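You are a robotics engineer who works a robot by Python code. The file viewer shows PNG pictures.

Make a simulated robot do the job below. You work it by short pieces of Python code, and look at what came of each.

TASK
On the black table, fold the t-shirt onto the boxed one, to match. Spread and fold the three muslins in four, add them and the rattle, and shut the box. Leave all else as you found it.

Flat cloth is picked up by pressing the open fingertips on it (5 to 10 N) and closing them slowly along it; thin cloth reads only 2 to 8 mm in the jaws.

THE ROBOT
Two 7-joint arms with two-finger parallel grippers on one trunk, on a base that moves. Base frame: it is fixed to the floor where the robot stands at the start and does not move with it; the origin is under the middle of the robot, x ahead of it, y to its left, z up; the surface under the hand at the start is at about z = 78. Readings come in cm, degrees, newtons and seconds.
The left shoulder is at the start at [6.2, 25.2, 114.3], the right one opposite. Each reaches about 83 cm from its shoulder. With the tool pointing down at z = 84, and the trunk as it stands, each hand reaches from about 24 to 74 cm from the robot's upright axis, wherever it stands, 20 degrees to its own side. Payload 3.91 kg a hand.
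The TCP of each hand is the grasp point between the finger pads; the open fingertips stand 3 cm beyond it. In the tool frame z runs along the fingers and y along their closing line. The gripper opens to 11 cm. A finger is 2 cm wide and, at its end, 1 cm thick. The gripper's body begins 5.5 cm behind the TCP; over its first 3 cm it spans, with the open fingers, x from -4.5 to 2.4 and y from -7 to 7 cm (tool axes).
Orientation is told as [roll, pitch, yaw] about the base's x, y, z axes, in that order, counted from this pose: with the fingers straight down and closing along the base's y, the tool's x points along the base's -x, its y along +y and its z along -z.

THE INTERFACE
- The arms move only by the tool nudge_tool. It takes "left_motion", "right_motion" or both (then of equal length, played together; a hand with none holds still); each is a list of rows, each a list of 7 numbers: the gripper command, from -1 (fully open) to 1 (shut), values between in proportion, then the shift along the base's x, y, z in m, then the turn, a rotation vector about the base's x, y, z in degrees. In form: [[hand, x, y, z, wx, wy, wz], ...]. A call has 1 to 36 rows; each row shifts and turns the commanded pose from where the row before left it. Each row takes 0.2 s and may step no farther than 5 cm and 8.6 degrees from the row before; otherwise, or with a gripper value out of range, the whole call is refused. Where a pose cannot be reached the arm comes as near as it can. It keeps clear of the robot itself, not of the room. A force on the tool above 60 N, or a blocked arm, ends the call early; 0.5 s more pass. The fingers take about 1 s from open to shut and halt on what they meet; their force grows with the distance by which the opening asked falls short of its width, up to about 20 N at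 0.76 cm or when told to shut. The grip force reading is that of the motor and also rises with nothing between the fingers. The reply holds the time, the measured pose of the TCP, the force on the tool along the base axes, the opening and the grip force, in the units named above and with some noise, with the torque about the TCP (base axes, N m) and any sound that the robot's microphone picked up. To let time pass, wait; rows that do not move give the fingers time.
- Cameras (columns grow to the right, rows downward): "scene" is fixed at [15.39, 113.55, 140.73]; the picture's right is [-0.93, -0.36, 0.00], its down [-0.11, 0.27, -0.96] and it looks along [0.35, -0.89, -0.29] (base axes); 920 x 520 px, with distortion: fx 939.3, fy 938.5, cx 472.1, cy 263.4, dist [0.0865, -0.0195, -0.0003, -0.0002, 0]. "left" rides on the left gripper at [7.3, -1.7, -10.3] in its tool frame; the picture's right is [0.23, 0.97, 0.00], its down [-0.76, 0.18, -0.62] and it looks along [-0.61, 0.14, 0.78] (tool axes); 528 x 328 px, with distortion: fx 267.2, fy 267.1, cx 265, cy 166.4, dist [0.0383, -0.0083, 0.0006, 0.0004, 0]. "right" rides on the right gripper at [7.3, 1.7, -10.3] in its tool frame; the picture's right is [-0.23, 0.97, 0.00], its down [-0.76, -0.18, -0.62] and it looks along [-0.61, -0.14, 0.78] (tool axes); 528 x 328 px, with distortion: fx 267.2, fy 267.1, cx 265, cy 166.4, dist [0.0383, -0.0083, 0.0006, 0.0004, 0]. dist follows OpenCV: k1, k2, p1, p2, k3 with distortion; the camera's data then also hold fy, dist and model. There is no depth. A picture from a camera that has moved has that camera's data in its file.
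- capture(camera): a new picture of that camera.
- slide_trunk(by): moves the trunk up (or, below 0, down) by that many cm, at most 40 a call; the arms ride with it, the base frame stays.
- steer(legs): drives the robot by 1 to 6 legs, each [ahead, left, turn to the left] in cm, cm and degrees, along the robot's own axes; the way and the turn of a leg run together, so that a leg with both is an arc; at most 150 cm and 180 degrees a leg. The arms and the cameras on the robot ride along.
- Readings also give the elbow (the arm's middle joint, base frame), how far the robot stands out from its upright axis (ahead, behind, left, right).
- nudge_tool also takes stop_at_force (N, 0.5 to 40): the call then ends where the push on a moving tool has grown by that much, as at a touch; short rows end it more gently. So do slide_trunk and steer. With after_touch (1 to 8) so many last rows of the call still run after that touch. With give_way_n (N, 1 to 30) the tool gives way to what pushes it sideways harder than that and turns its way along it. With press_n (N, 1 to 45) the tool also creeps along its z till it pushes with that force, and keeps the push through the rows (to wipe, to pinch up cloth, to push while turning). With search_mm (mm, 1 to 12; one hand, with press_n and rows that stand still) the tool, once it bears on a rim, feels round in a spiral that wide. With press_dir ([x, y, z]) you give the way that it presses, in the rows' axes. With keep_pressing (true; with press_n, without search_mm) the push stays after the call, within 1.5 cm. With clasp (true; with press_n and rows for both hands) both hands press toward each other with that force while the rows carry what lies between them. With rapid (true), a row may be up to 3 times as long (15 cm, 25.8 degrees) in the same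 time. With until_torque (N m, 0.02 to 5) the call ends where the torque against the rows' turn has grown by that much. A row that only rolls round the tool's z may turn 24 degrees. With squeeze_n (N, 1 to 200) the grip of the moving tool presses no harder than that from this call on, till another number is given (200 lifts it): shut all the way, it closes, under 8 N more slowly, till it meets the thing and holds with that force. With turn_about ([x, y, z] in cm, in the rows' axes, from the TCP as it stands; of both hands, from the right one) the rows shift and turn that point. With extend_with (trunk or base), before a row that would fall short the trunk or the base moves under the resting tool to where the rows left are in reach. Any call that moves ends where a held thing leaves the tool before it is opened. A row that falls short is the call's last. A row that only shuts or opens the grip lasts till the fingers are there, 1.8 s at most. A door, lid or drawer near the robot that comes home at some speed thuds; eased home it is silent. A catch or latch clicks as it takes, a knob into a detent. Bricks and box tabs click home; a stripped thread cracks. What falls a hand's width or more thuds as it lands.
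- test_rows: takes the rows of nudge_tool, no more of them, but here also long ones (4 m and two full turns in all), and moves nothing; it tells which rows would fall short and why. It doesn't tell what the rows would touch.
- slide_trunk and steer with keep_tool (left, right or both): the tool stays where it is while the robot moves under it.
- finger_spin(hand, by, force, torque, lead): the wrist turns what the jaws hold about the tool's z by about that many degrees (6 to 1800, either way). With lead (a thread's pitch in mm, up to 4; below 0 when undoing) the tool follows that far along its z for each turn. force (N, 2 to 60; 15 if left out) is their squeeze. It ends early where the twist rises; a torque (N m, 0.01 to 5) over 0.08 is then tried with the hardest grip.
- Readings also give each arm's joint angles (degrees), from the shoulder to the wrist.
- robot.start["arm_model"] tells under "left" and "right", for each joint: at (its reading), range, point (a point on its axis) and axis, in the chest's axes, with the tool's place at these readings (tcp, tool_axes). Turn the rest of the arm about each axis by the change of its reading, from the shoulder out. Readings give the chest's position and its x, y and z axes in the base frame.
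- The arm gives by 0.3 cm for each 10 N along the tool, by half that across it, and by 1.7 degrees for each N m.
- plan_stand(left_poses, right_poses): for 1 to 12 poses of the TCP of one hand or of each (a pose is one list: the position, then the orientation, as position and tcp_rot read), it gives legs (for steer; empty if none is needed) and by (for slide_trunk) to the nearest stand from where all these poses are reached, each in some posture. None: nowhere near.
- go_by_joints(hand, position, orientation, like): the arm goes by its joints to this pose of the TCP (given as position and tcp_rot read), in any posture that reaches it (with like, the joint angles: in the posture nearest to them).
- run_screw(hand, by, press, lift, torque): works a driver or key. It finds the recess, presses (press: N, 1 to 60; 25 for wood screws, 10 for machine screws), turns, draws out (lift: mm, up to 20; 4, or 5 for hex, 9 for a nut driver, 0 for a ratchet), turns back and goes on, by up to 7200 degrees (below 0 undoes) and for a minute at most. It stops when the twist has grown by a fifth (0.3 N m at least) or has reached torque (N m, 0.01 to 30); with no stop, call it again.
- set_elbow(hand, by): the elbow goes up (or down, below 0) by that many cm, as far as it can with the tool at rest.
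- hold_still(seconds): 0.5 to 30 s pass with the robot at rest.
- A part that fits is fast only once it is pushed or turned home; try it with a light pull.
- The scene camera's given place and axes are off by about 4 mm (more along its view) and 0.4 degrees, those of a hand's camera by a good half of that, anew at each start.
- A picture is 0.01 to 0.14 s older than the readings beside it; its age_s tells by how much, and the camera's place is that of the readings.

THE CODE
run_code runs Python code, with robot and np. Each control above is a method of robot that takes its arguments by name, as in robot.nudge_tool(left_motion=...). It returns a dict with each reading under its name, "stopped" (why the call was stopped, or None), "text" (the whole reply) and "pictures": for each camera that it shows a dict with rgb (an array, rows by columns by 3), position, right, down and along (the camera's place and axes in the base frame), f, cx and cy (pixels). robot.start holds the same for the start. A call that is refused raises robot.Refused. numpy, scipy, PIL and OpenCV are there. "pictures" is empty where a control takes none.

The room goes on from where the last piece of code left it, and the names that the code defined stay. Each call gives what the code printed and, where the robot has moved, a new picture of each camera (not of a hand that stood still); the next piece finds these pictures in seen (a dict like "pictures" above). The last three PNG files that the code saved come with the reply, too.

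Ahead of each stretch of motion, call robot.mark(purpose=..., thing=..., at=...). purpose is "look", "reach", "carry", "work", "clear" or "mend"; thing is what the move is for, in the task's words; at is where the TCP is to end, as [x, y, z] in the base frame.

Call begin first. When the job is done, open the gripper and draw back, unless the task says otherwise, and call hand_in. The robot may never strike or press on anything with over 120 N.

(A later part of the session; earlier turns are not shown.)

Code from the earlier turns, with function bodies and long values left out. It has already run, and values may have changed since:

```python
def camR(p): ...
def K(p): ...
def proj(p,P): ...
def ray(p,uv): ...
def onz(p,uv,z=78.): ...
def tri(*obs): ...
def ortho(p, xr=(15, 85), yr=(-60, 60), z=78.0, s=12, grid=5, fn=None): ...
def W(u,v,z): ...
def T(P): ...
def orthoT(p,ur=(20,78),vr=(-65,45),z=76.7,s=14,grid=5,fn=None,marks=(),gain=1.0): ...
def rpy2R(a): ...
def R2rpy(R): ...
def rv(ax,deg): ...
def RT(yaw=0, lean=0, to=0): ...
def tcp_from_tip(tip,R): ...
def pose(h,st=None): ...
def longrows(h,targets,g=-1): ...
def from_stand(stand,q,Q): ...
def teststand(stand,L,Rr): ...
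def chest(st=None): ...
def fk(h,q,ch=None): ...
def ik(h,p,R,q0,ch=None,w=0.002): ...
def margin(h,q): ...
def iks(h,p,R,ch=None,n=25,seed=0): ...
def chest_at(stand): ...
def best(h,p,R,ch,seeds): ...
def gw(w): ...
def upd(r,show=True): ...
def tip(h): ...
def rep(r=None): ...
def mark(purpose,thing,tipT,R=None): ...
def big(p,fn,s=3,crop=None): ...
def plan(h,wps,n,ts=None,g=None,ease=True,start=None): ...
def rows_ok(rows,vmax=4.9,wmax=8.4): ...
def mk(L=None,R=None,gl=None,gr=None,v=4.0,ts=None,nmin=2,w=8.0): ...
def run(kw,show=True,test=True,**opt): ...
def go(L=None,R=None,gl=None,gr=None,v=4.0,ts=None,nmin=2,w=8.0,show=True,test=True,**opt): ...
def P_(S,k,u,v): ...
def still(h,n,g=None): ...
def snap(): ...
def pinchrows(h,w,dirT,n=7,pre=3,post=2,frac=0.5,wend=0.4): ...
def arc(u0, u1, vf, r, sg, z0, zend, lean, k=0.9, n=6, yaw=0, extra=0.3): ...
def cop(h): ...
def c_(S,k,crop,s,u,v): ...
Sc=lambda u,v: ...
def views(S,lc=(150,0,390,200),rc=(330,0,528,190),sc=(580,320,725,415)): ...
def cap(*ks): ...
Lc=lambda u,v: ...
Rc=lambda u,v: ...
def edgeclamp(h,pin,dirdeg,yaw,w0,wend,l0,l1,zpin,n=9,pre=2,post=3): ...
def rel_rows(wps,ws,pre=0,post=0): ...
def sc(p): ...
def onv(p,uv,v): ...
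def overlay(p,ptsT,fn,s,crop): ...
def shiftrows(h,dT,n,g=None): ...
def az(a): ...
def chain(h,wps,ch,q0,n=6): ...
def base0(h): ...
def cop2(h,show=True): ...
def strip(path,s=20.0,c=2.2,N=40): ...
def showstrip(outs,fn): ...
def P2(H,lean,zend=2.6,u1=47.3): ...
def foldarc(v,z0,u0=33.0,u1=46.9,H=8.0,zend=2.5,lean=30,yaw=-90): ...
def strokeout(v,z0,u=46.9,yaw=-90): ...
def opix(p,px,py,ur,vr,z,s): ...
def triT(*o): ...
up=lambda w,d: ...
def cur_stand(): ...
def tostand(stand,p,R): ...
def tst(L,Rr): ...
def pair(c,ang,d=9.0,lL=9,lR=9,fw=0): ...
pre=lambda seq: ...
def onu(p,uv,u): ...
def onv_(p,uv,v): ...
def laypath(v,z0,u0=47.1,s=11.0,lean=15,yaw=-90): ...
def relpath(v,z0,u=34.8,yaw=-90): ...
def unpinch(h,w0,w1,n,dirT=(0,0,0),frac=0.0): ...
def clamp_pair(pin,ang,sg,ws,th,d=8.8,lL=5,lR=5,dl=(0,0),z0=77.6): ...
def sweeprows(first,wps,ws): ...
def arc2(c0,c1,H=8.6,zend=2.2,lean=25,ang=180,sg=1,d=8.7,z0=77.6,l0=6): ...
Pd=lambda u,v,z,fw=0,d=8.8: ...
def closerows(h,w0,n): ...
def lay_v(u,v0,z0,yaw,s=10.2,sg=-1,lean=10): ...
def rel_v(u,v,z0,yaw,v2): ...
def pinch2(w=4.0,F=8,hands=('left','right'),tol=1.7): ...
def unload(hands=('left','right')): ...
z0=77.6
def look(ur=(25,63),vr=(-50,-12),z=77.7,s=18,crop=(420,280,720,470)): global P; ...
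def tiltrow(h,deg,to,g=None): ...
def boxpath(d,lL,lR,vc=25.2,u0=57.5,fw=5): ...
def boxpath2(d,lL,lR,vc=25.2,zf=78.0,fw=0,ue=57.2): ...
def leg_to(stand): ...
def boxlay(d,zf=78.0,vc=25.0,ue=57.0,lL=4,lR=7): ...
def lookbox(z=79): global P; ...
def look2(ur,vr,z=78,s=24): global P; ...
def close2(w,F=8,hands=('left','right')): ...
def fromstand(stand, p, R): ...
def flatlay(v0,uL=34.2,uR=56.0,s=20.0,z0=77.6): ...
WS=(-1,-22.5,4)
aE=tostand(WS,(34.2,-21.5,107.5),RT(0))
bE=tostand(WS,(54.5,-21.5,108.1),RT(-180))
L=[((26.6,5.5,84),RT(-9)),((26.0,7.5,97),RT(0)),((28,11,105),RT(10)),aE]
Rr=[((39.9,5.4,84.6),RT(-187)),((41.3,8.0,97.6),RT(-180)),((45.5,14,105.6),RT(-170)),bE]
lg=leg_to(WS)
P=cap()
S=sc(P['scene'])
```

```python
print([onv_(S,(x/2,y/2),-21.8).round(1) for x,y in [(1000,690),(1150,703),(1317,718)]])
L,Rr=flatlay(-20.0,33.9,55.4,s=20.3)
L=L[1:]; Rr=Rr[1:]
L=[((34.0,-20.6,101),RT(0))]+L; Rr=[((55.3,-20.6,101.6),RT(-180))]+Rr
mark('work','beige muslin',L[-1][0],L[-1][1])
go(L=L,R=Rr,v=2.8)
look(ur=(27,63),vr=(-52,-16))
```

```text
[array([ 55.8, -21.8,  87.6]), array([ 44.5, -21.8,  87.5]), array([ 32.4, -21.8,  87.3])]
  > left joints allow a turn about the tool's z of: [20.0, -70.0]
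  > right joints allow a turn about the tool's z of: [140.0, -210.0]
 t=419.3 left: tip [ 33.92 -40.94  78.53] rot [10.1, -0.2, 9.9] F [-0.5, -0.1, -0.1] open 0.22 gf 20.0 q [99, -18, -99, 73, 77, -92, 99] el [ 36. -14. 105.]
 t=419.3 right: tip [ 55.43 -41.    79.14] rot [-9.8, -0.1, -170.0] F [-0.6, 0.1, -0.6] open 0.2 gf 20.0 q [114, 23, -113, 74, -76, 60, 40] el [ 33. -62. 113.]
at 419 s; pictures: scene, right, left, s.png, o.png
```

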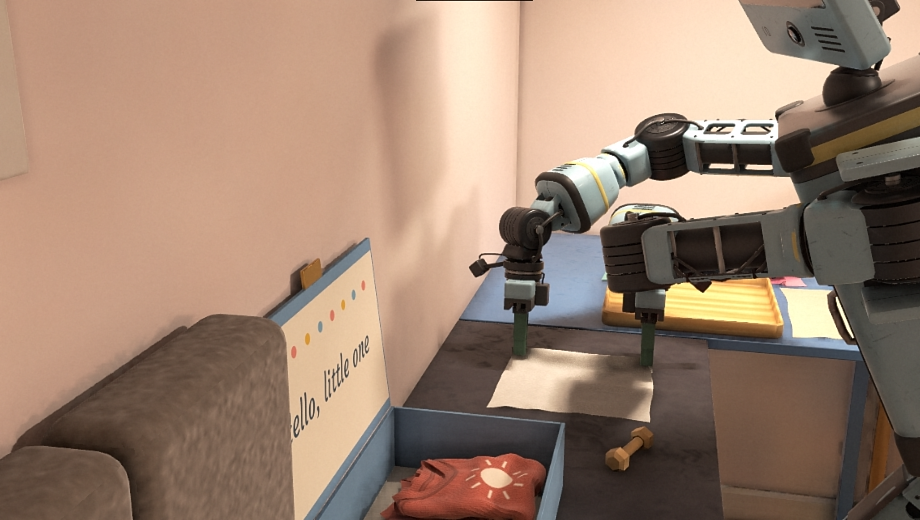

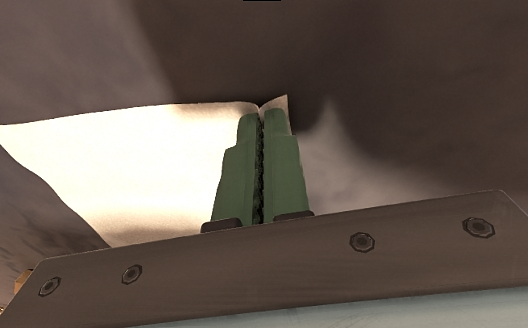

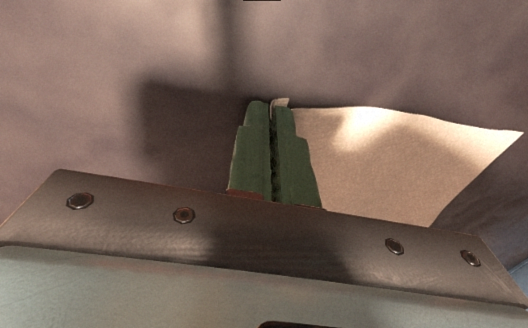

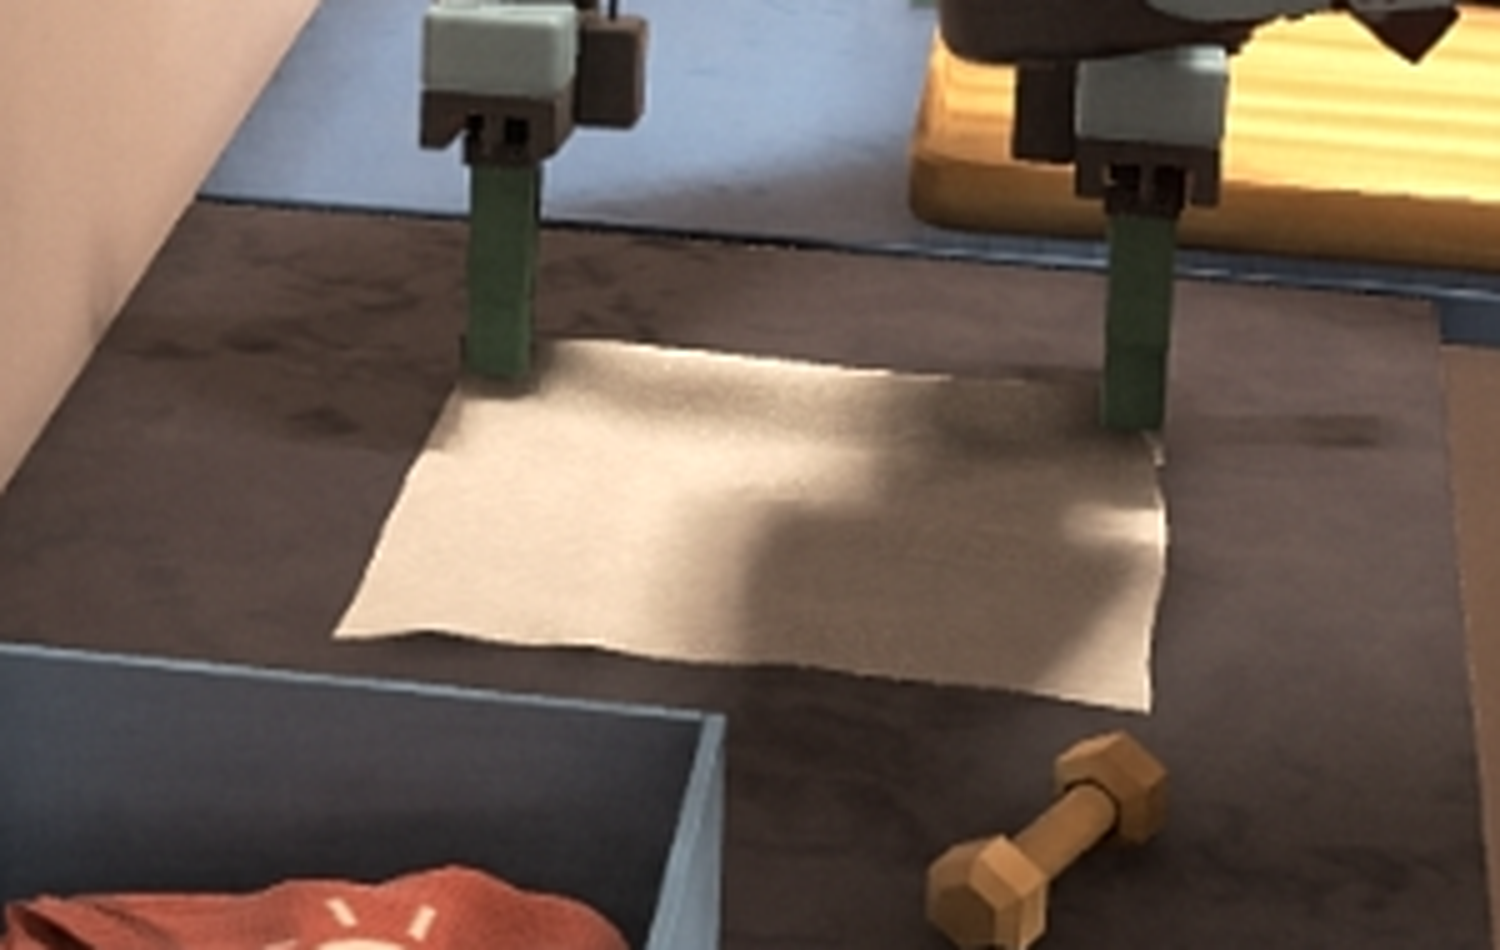

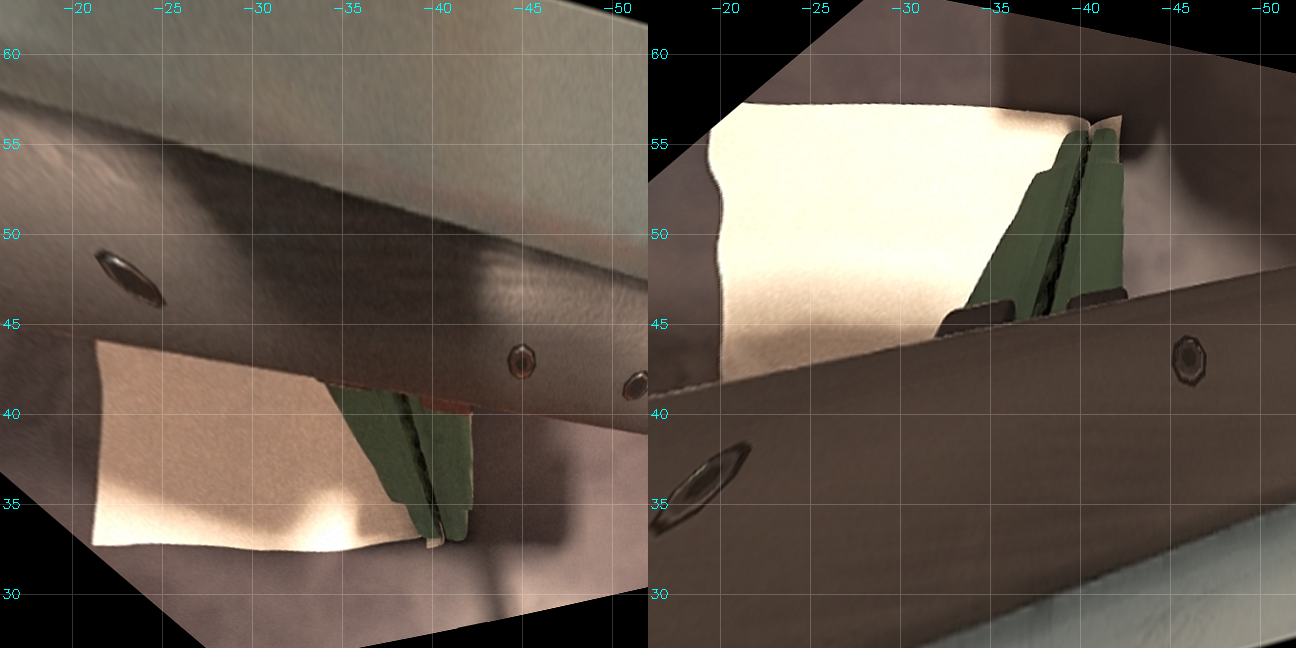

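```python
big(P['left'],'l.png',10,(220,75,340,165)); big(P['right'],'r.png',10,(210,75,330,165))
big(P['scene'],'s.png',9,(495,330,675,400))
```

```text
at 419 s; pictures: l.png, r.png, s.png
```

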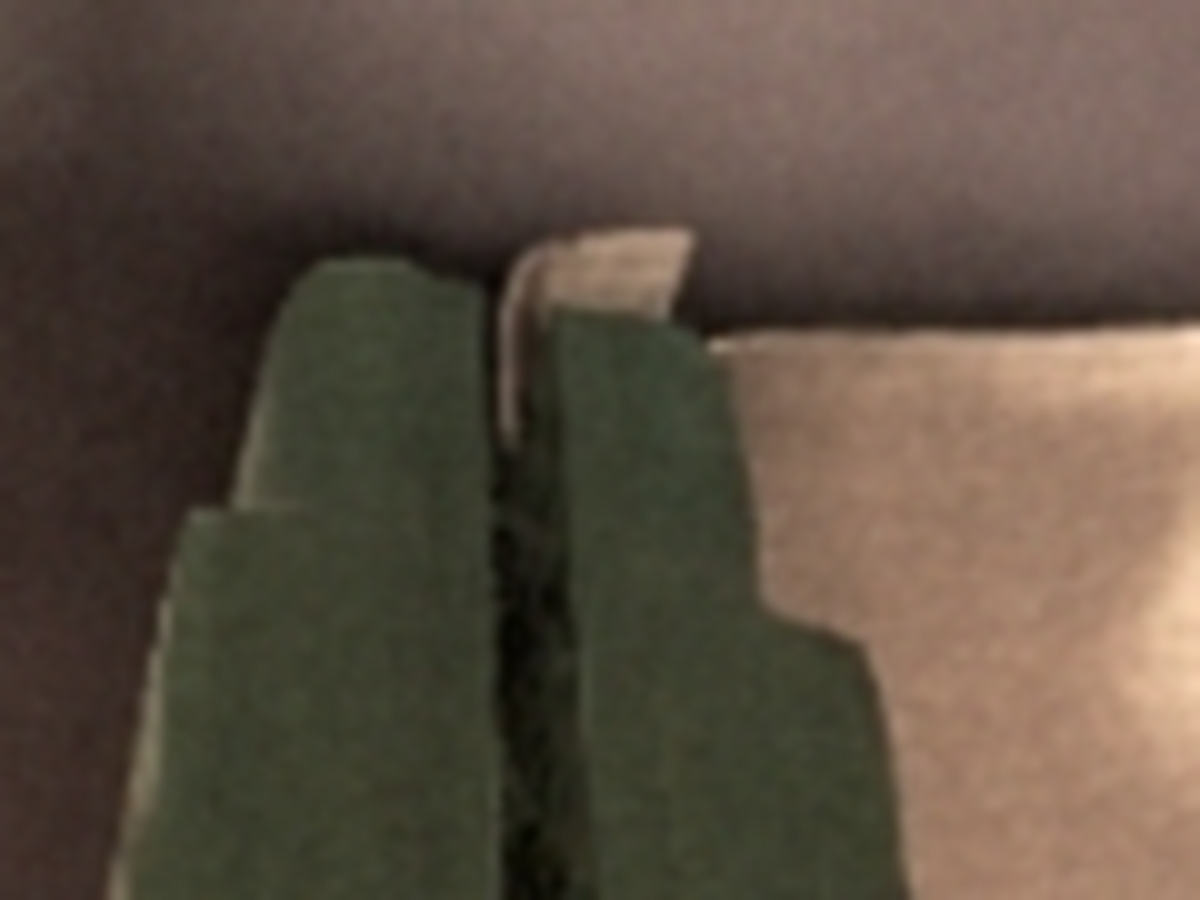

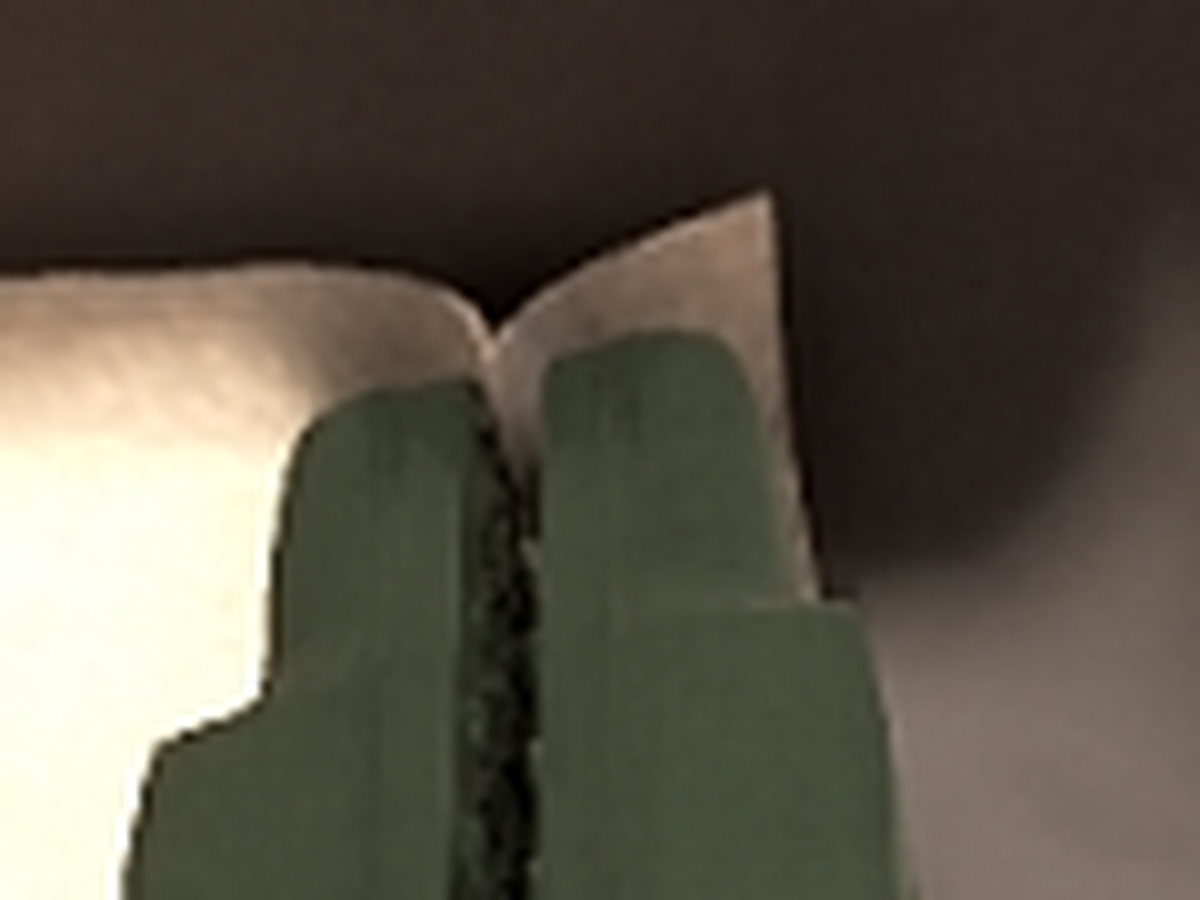

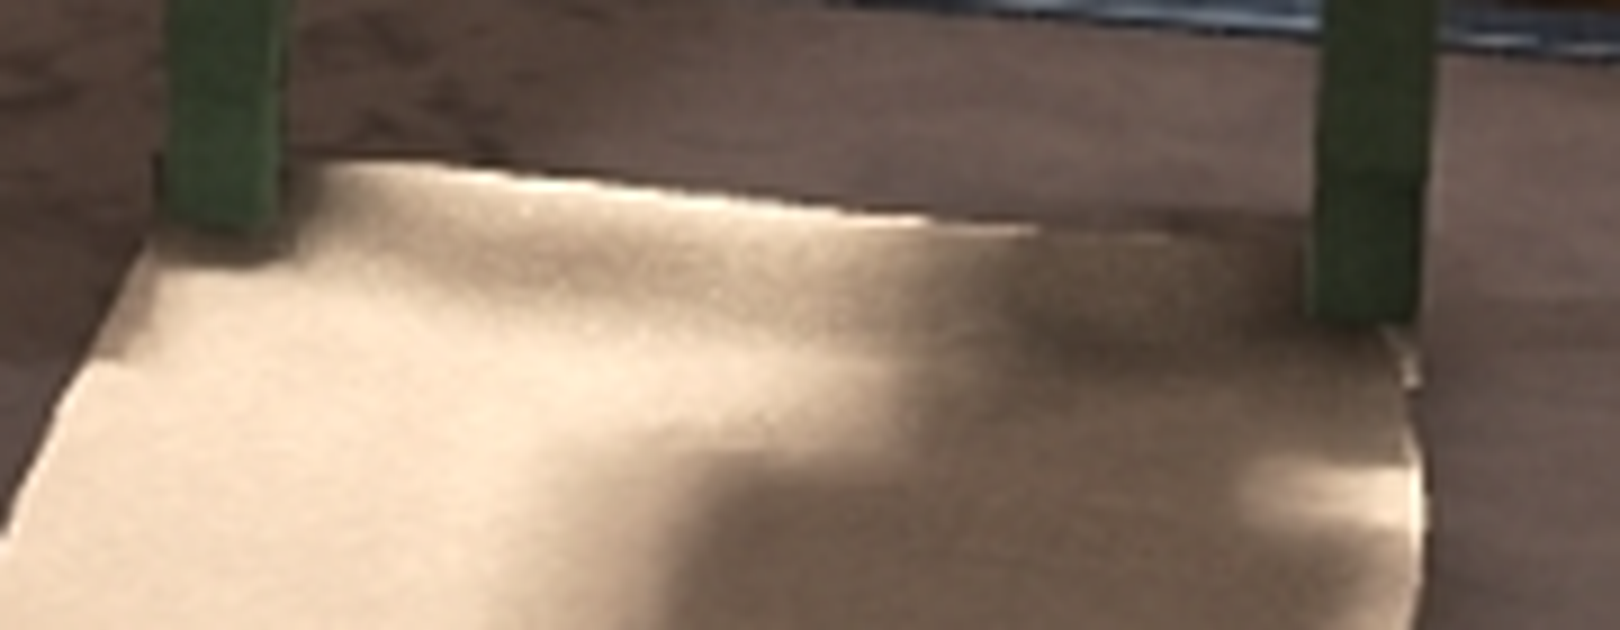

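```python
path=[(-40.9,2.3,3),(-39.9,1.5,-7),(-39.3,0.6,-4)]
L=[((33.9,v,z0+h),RT(0,l,90)) for v,h,l in path]; Rr=[((55.4,v,z0+h+0.6),RT(-180,l,90)) for v,h,l in path]
mark('work','beige muslin',L[-1][0],L[-1][1])
go(L=L,R=Rr,v=1.5,nmin=6,show=False)
P=cap(); big(P['left'],'l.png',6,(180,55,380,185)); big(P['right'],'r.png',6,(170,55,370,185))
big(P['scene'],'s.png',9,(495,330,675,400))
```

```text
at 422 s; pictures: scene, right, left, l.png, r.png, s.png
```

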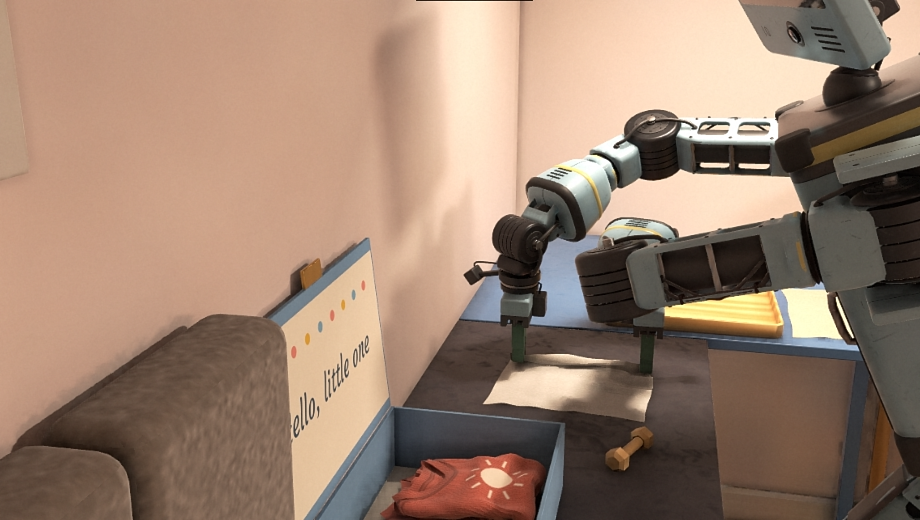

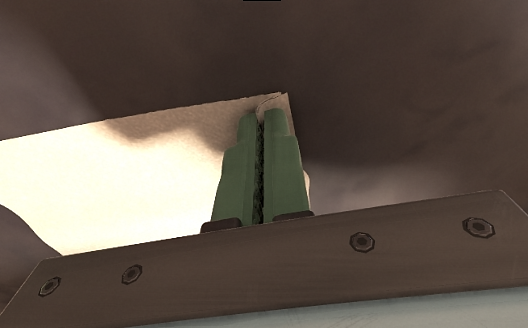

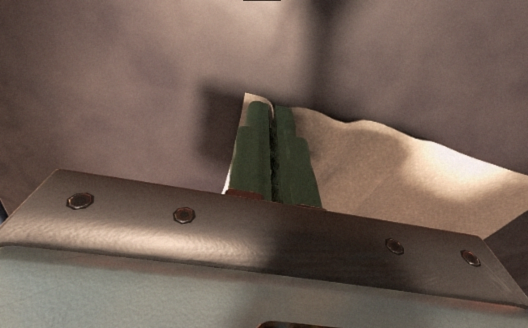

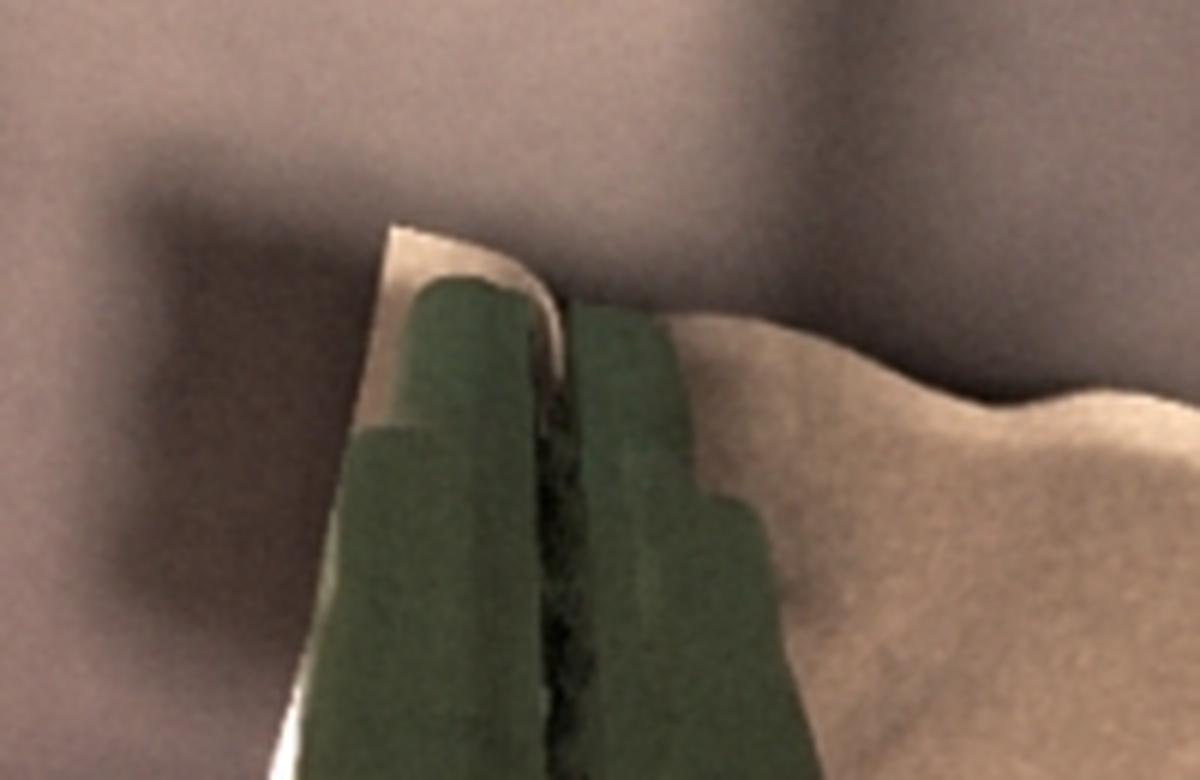

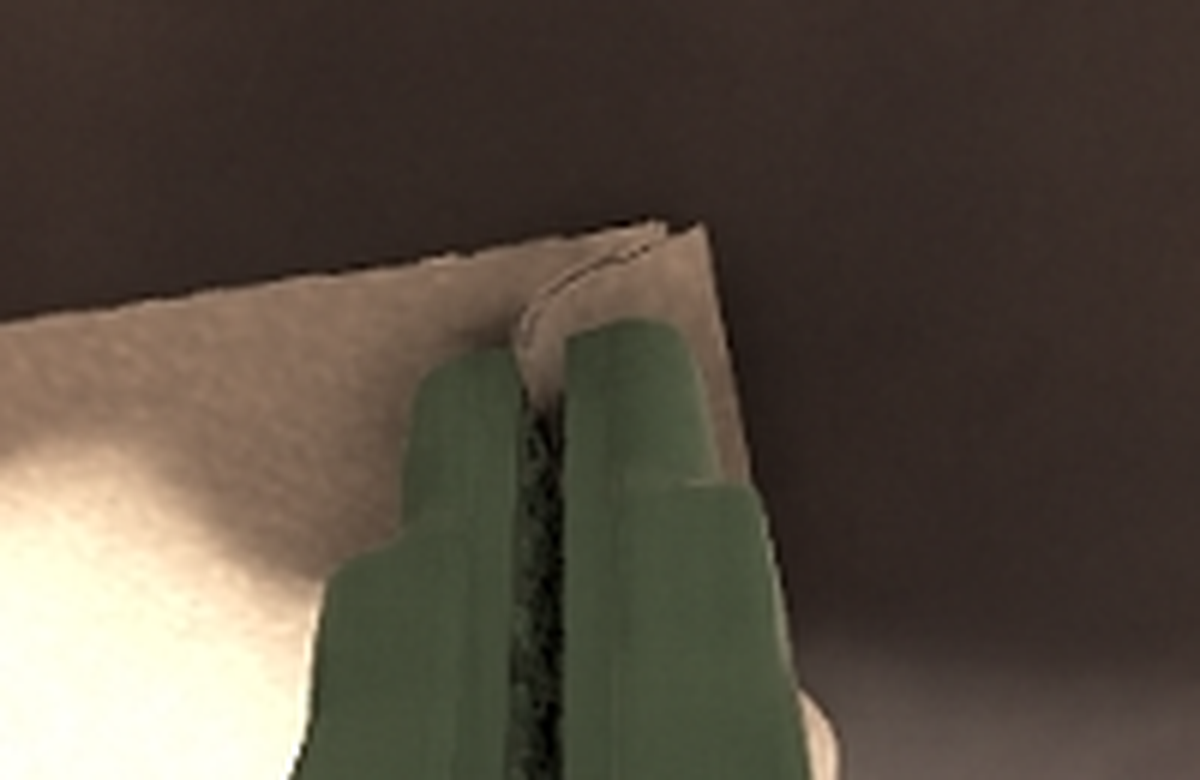

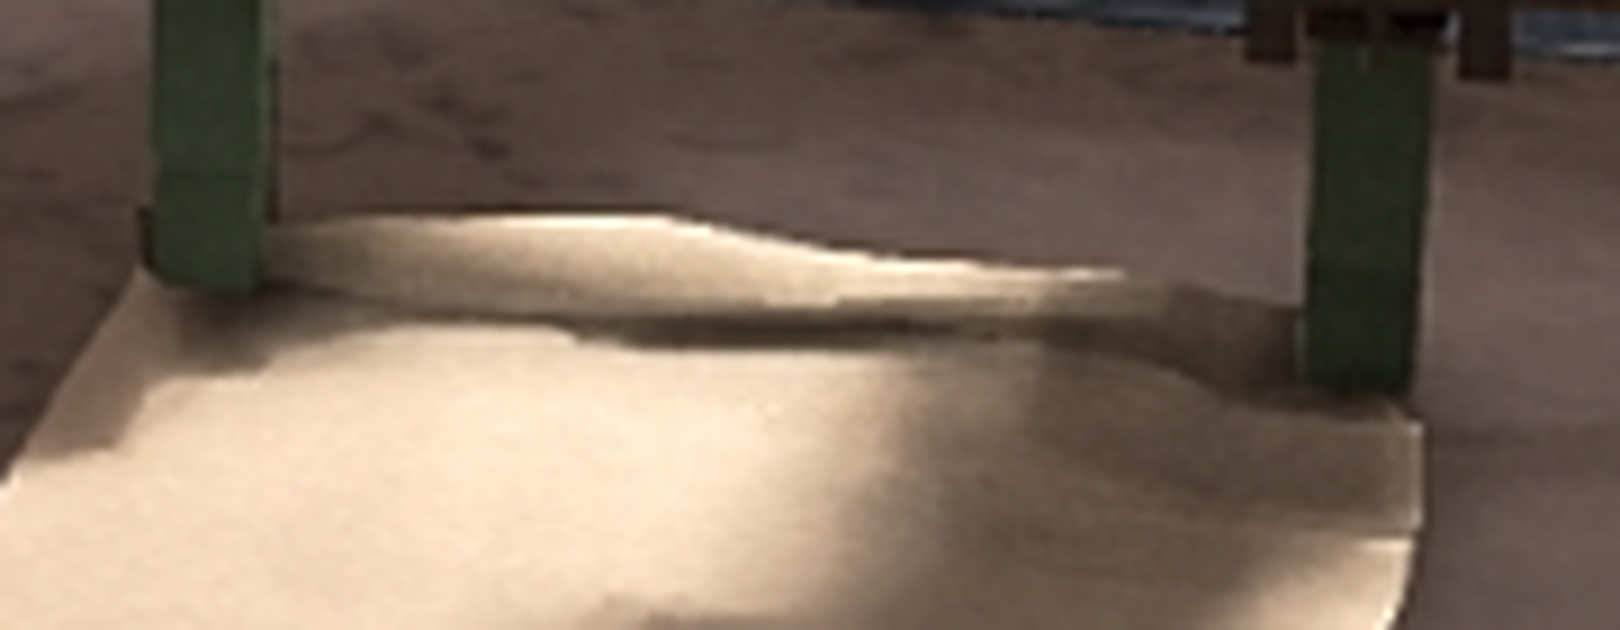

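```python
L=[((33.9,-39.9,z0+0.4),RT(0,-2,90)),((33.9,-41.3,z0+0.38),RT(0))]; Rr=[((55.4,-39.9,z0+1.05),RT(-180,-2,90)),((55.4,-41.4,z0+1.03),RT(-180))]
print(tst(L+[((33.9,-43,z0),RT(0))],Rr+[((55.4,-43,z0+.6),RT(-180))]))
mark('work','beige muslin',(33.9,-42.8,77.7),RT(0))
go(L=L,R=Rr,v=1.2,nmin=4,show=False)
P=cap(); big(P['left'],'l.png',6,(180,55,380,185)); big(P['right'],'r.png',6,(170,55,370,185))
big(P['scene'],'s.png',9,(495,330,675,400)); rep()
```

```text
every row is in reach
 t=423.0 left: tip [ 33.86 -41.29  78.04] rot [0.3, -0.1, 10.2] F [-0.3, -0.1, 0.0] open 0.22 gf 19.4 q [97, -11, -97, 82, 72, -85, 102] el [ 37. -11. 104.]
 t=423.0 right: tip [ 55.4  -41.45  78.68] rot [0.3, 0.0, -170.2] F [-0.8, 0.2, -0.3] open 0.2 gf 20.0 q [116, 18, -117, 73, -81, 65, 47] el [ 34. -60. 114.]
at 423 s; pictures: scene, right, left, l.png, r.png, s.png
```

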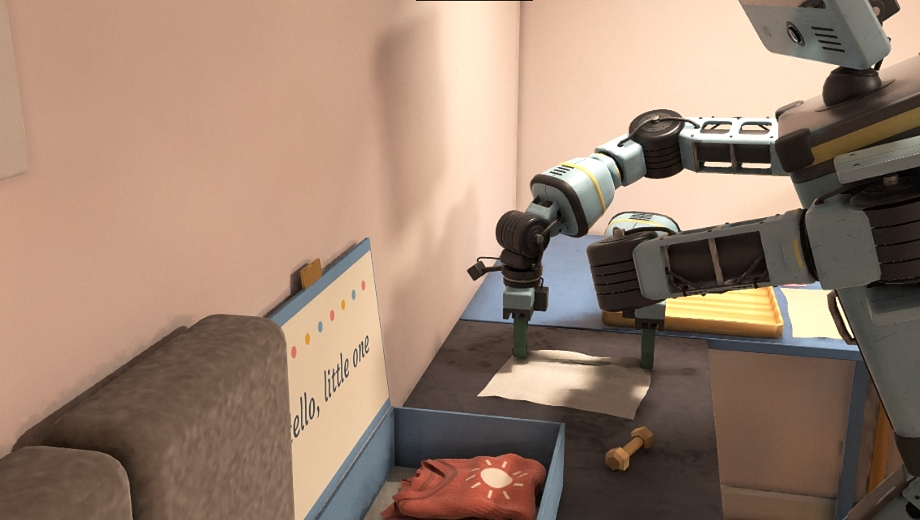

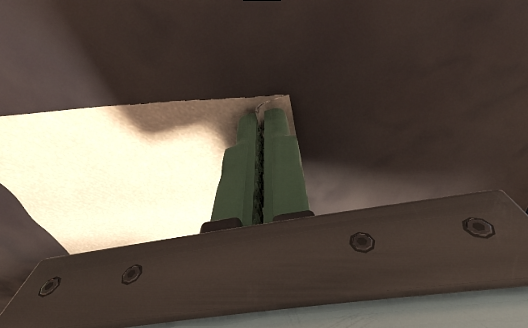

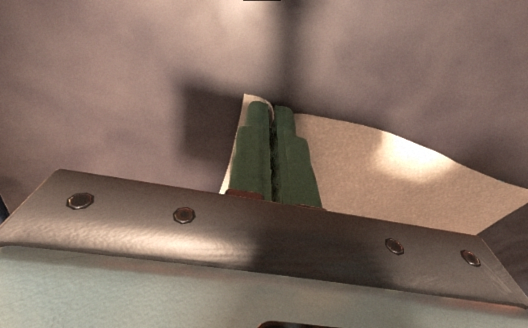

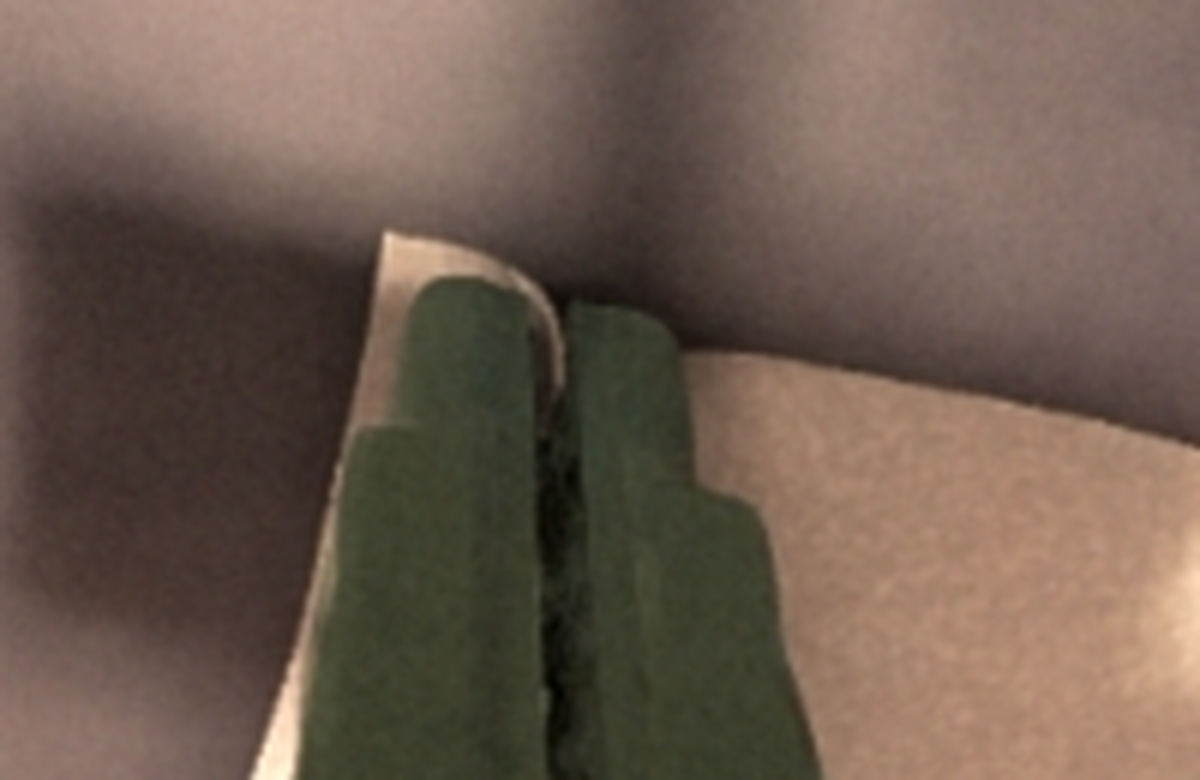

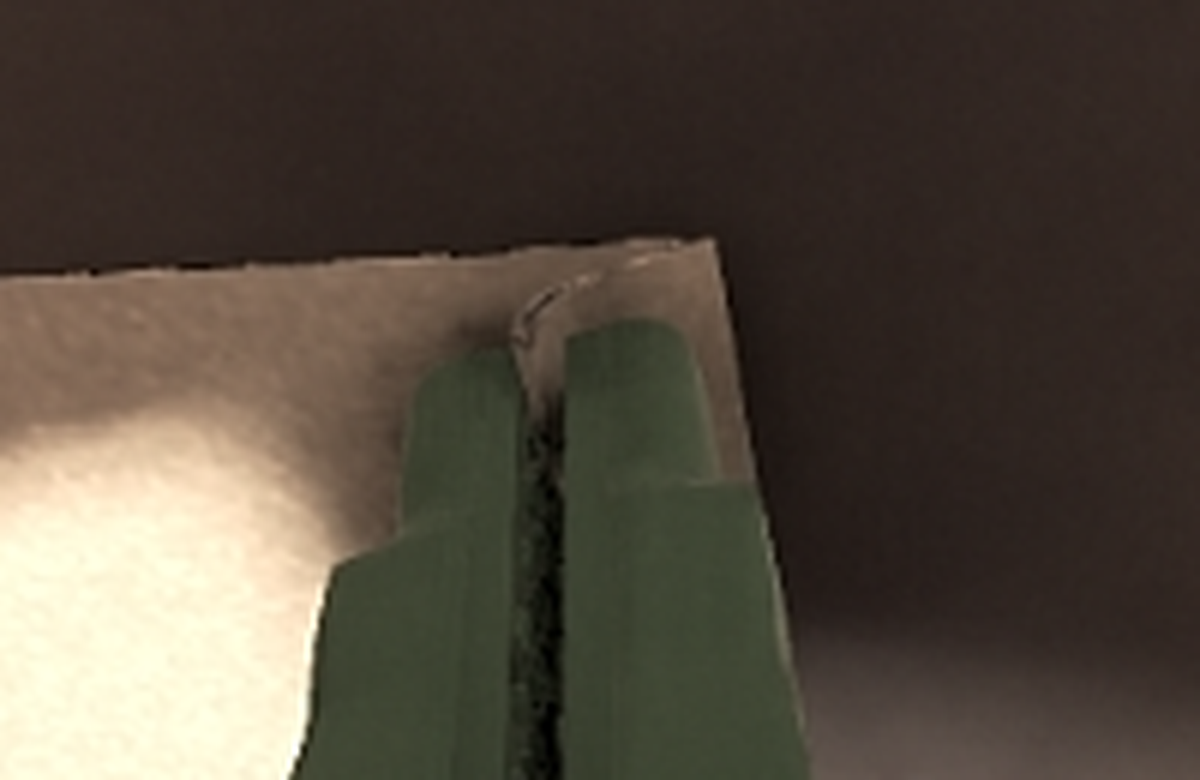

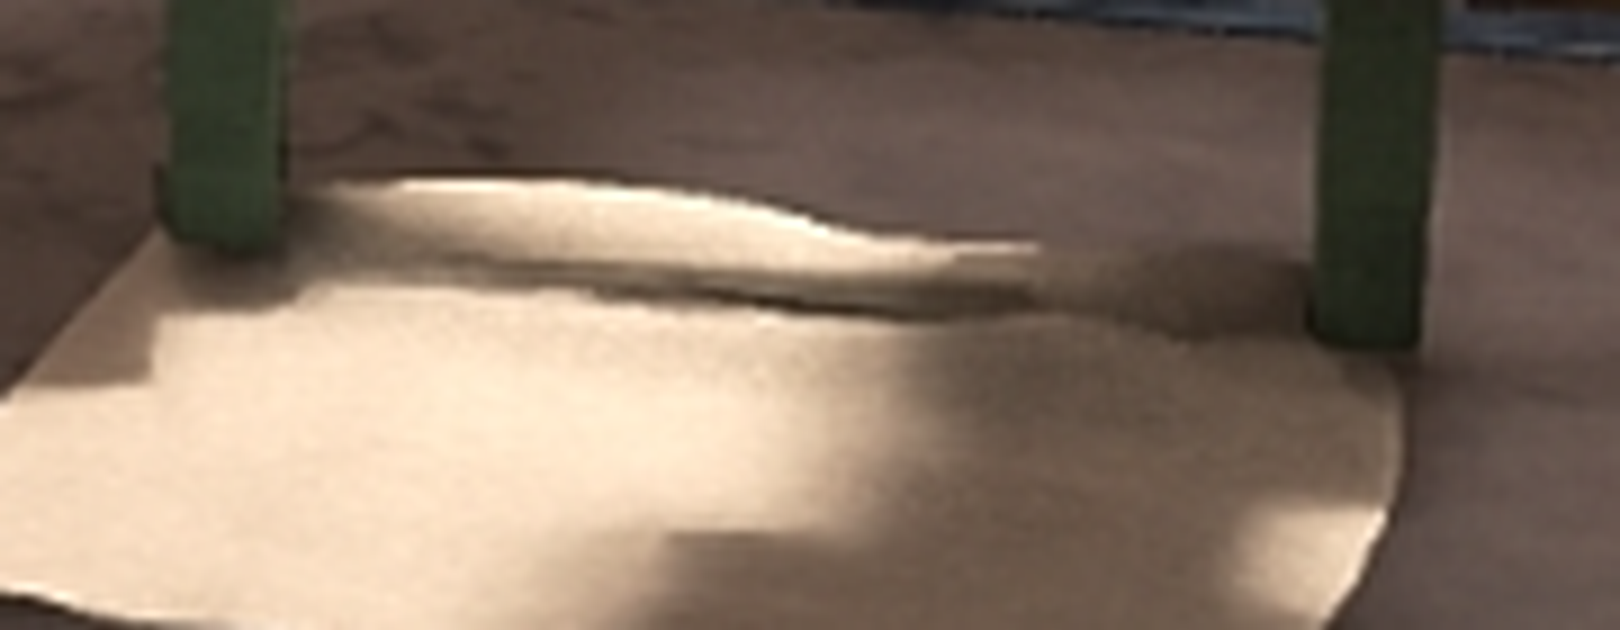

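```python
mark('mend','beige muslin',(55.2,-44,78.6),RT(-180))
go(R=[((55.4,-41.8,z0+2.0),RT(-181,2,90)),((55.3,-43.3,z0+1.8),RT(-184,3,90)),((55.2,-44.1,z0+0.95),RT(-186))],v=1.2,nmin=5,show=False)
P=cap('right','scene'); big(P['right'],'r.png',6,(170,55,370,185)); big(P['scene'],'s.png',7,(465,330,675,430))
```

```text
at 425 s; pictures: scene, right, r.png, s.png
```

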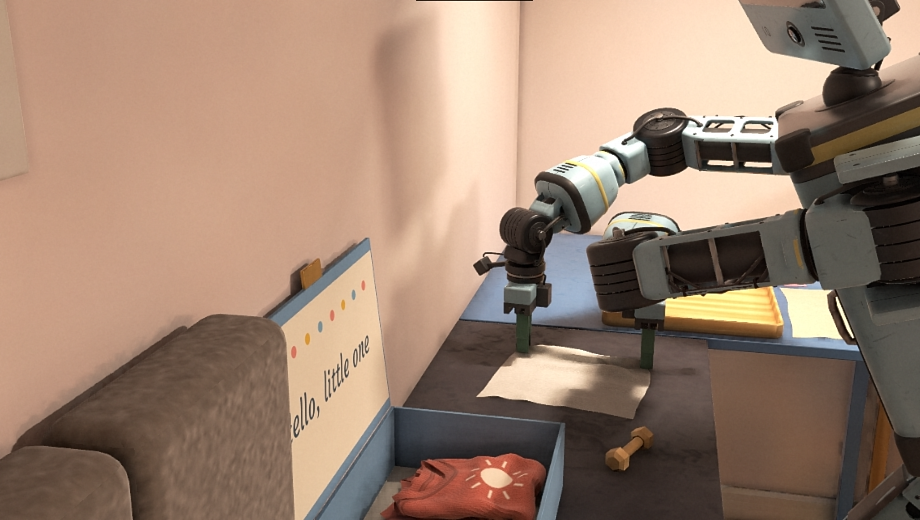

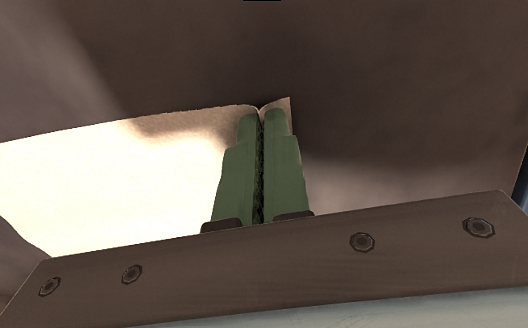

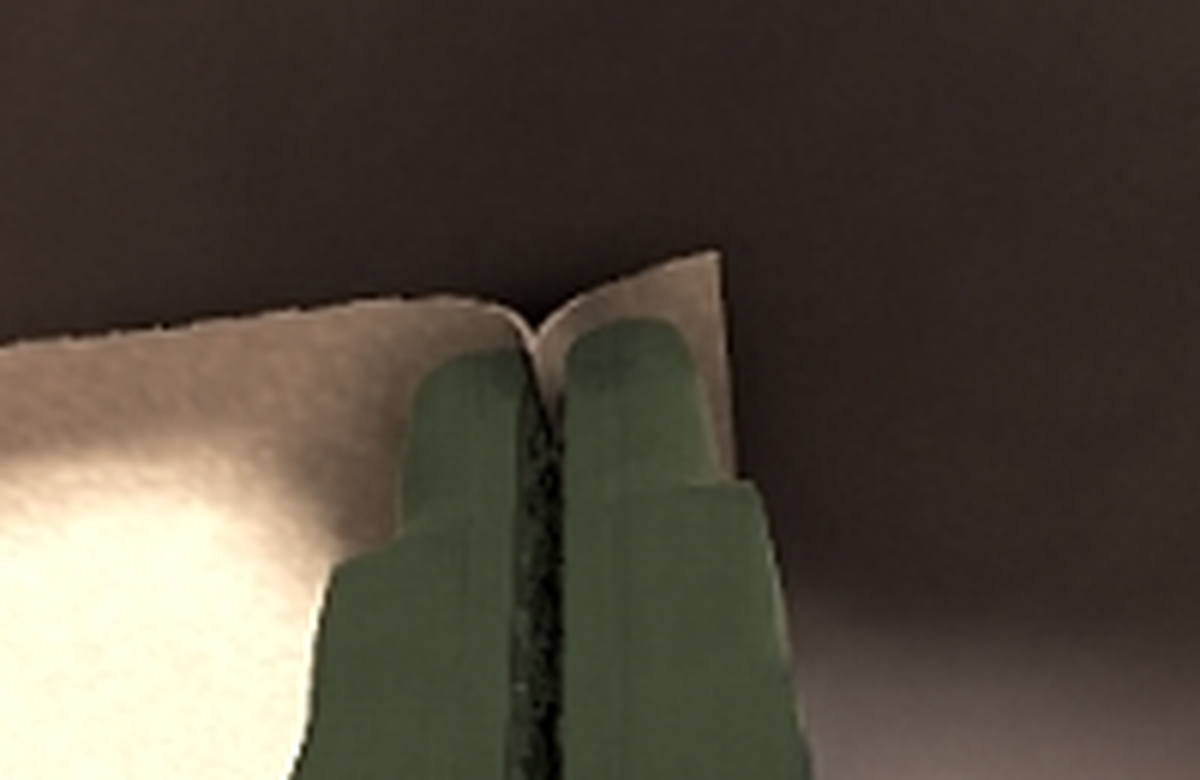

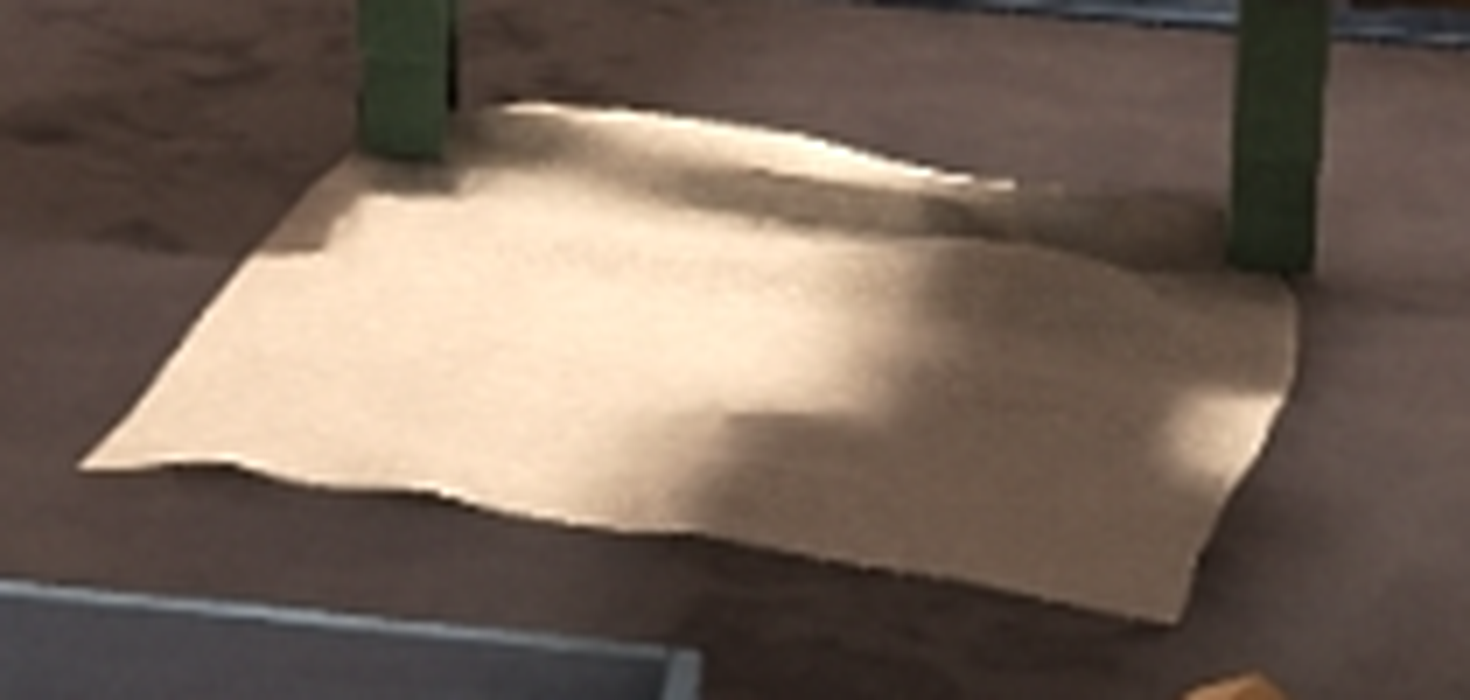

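```python
mark('work','beige muslin',(33.8,-42.9,77.7),RT(0))
run({h+'_motion':tiltrow(h,1.0,90)+still(h,2) for h in ('left','right')},test=False,press_n=5,keep_pressing=True,show=False)
d=tuple(az(-95))
run({'left_motion':unpinch('left',0.2,3.4,6,d,0.5)+still('left',1,3.4),'right_motion':unpinch('right',0.2,3.6,6,d,0.5)+still('right',1,3.6)},test=False,press_n=5)
tl,tr=tip('left'),tip('right')
L=[((tl[0],tl[1]+0.2,80.3),RT(0)),((34.6,-38,83),RT(-3)),((35.2,-33,83.5),RT(-6))]
Rr=[((tr[0],tr[1]+0.2,80.9),RT(-186)),((56,-40.5,83.6),RT(-186)),((56.3,-35.2,84.1),RT(-186))]
mark('reach','beige muslin',L[-1][0],L[-1][1])
go(L=L,R=Rr,gl=[(0,3.4),(0.4,3.4),(1,4.4)],gr=[(0,3.6),(0.4,3.6),(1,4.4)],v=3,show=False)
look(ur=(27,63),vr=(-52,-16))
```

```text
> left joints allow a turn about the tool's z of: [270.0, -80.0]
  > right joints allow a turn about the tool's z of: [120.0, -220.0]
 t=427.1 left: tip [ 33.62 -42.81  77.76] rot [0.8, -0.1, 10.2] F [-1.1, 1.5, 6.9] open 3.38 gf 0.2 q [96, -14, -97, 78, 72, -85, 100] el [ 36. -13. 104.]
 t=427.1 right: tip [ 55.1  -45.54  78.3 ] rot [-1.1, 0.4, -175.8] F [0.0, 1.3, 4.5] open 3.57 gf 0.0 q [116, 24, -117, 76, -82, 63, 49] el [ 33. -63. 113.]
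at 430 s; pictures: scene, right, left, s.png, o.png
```

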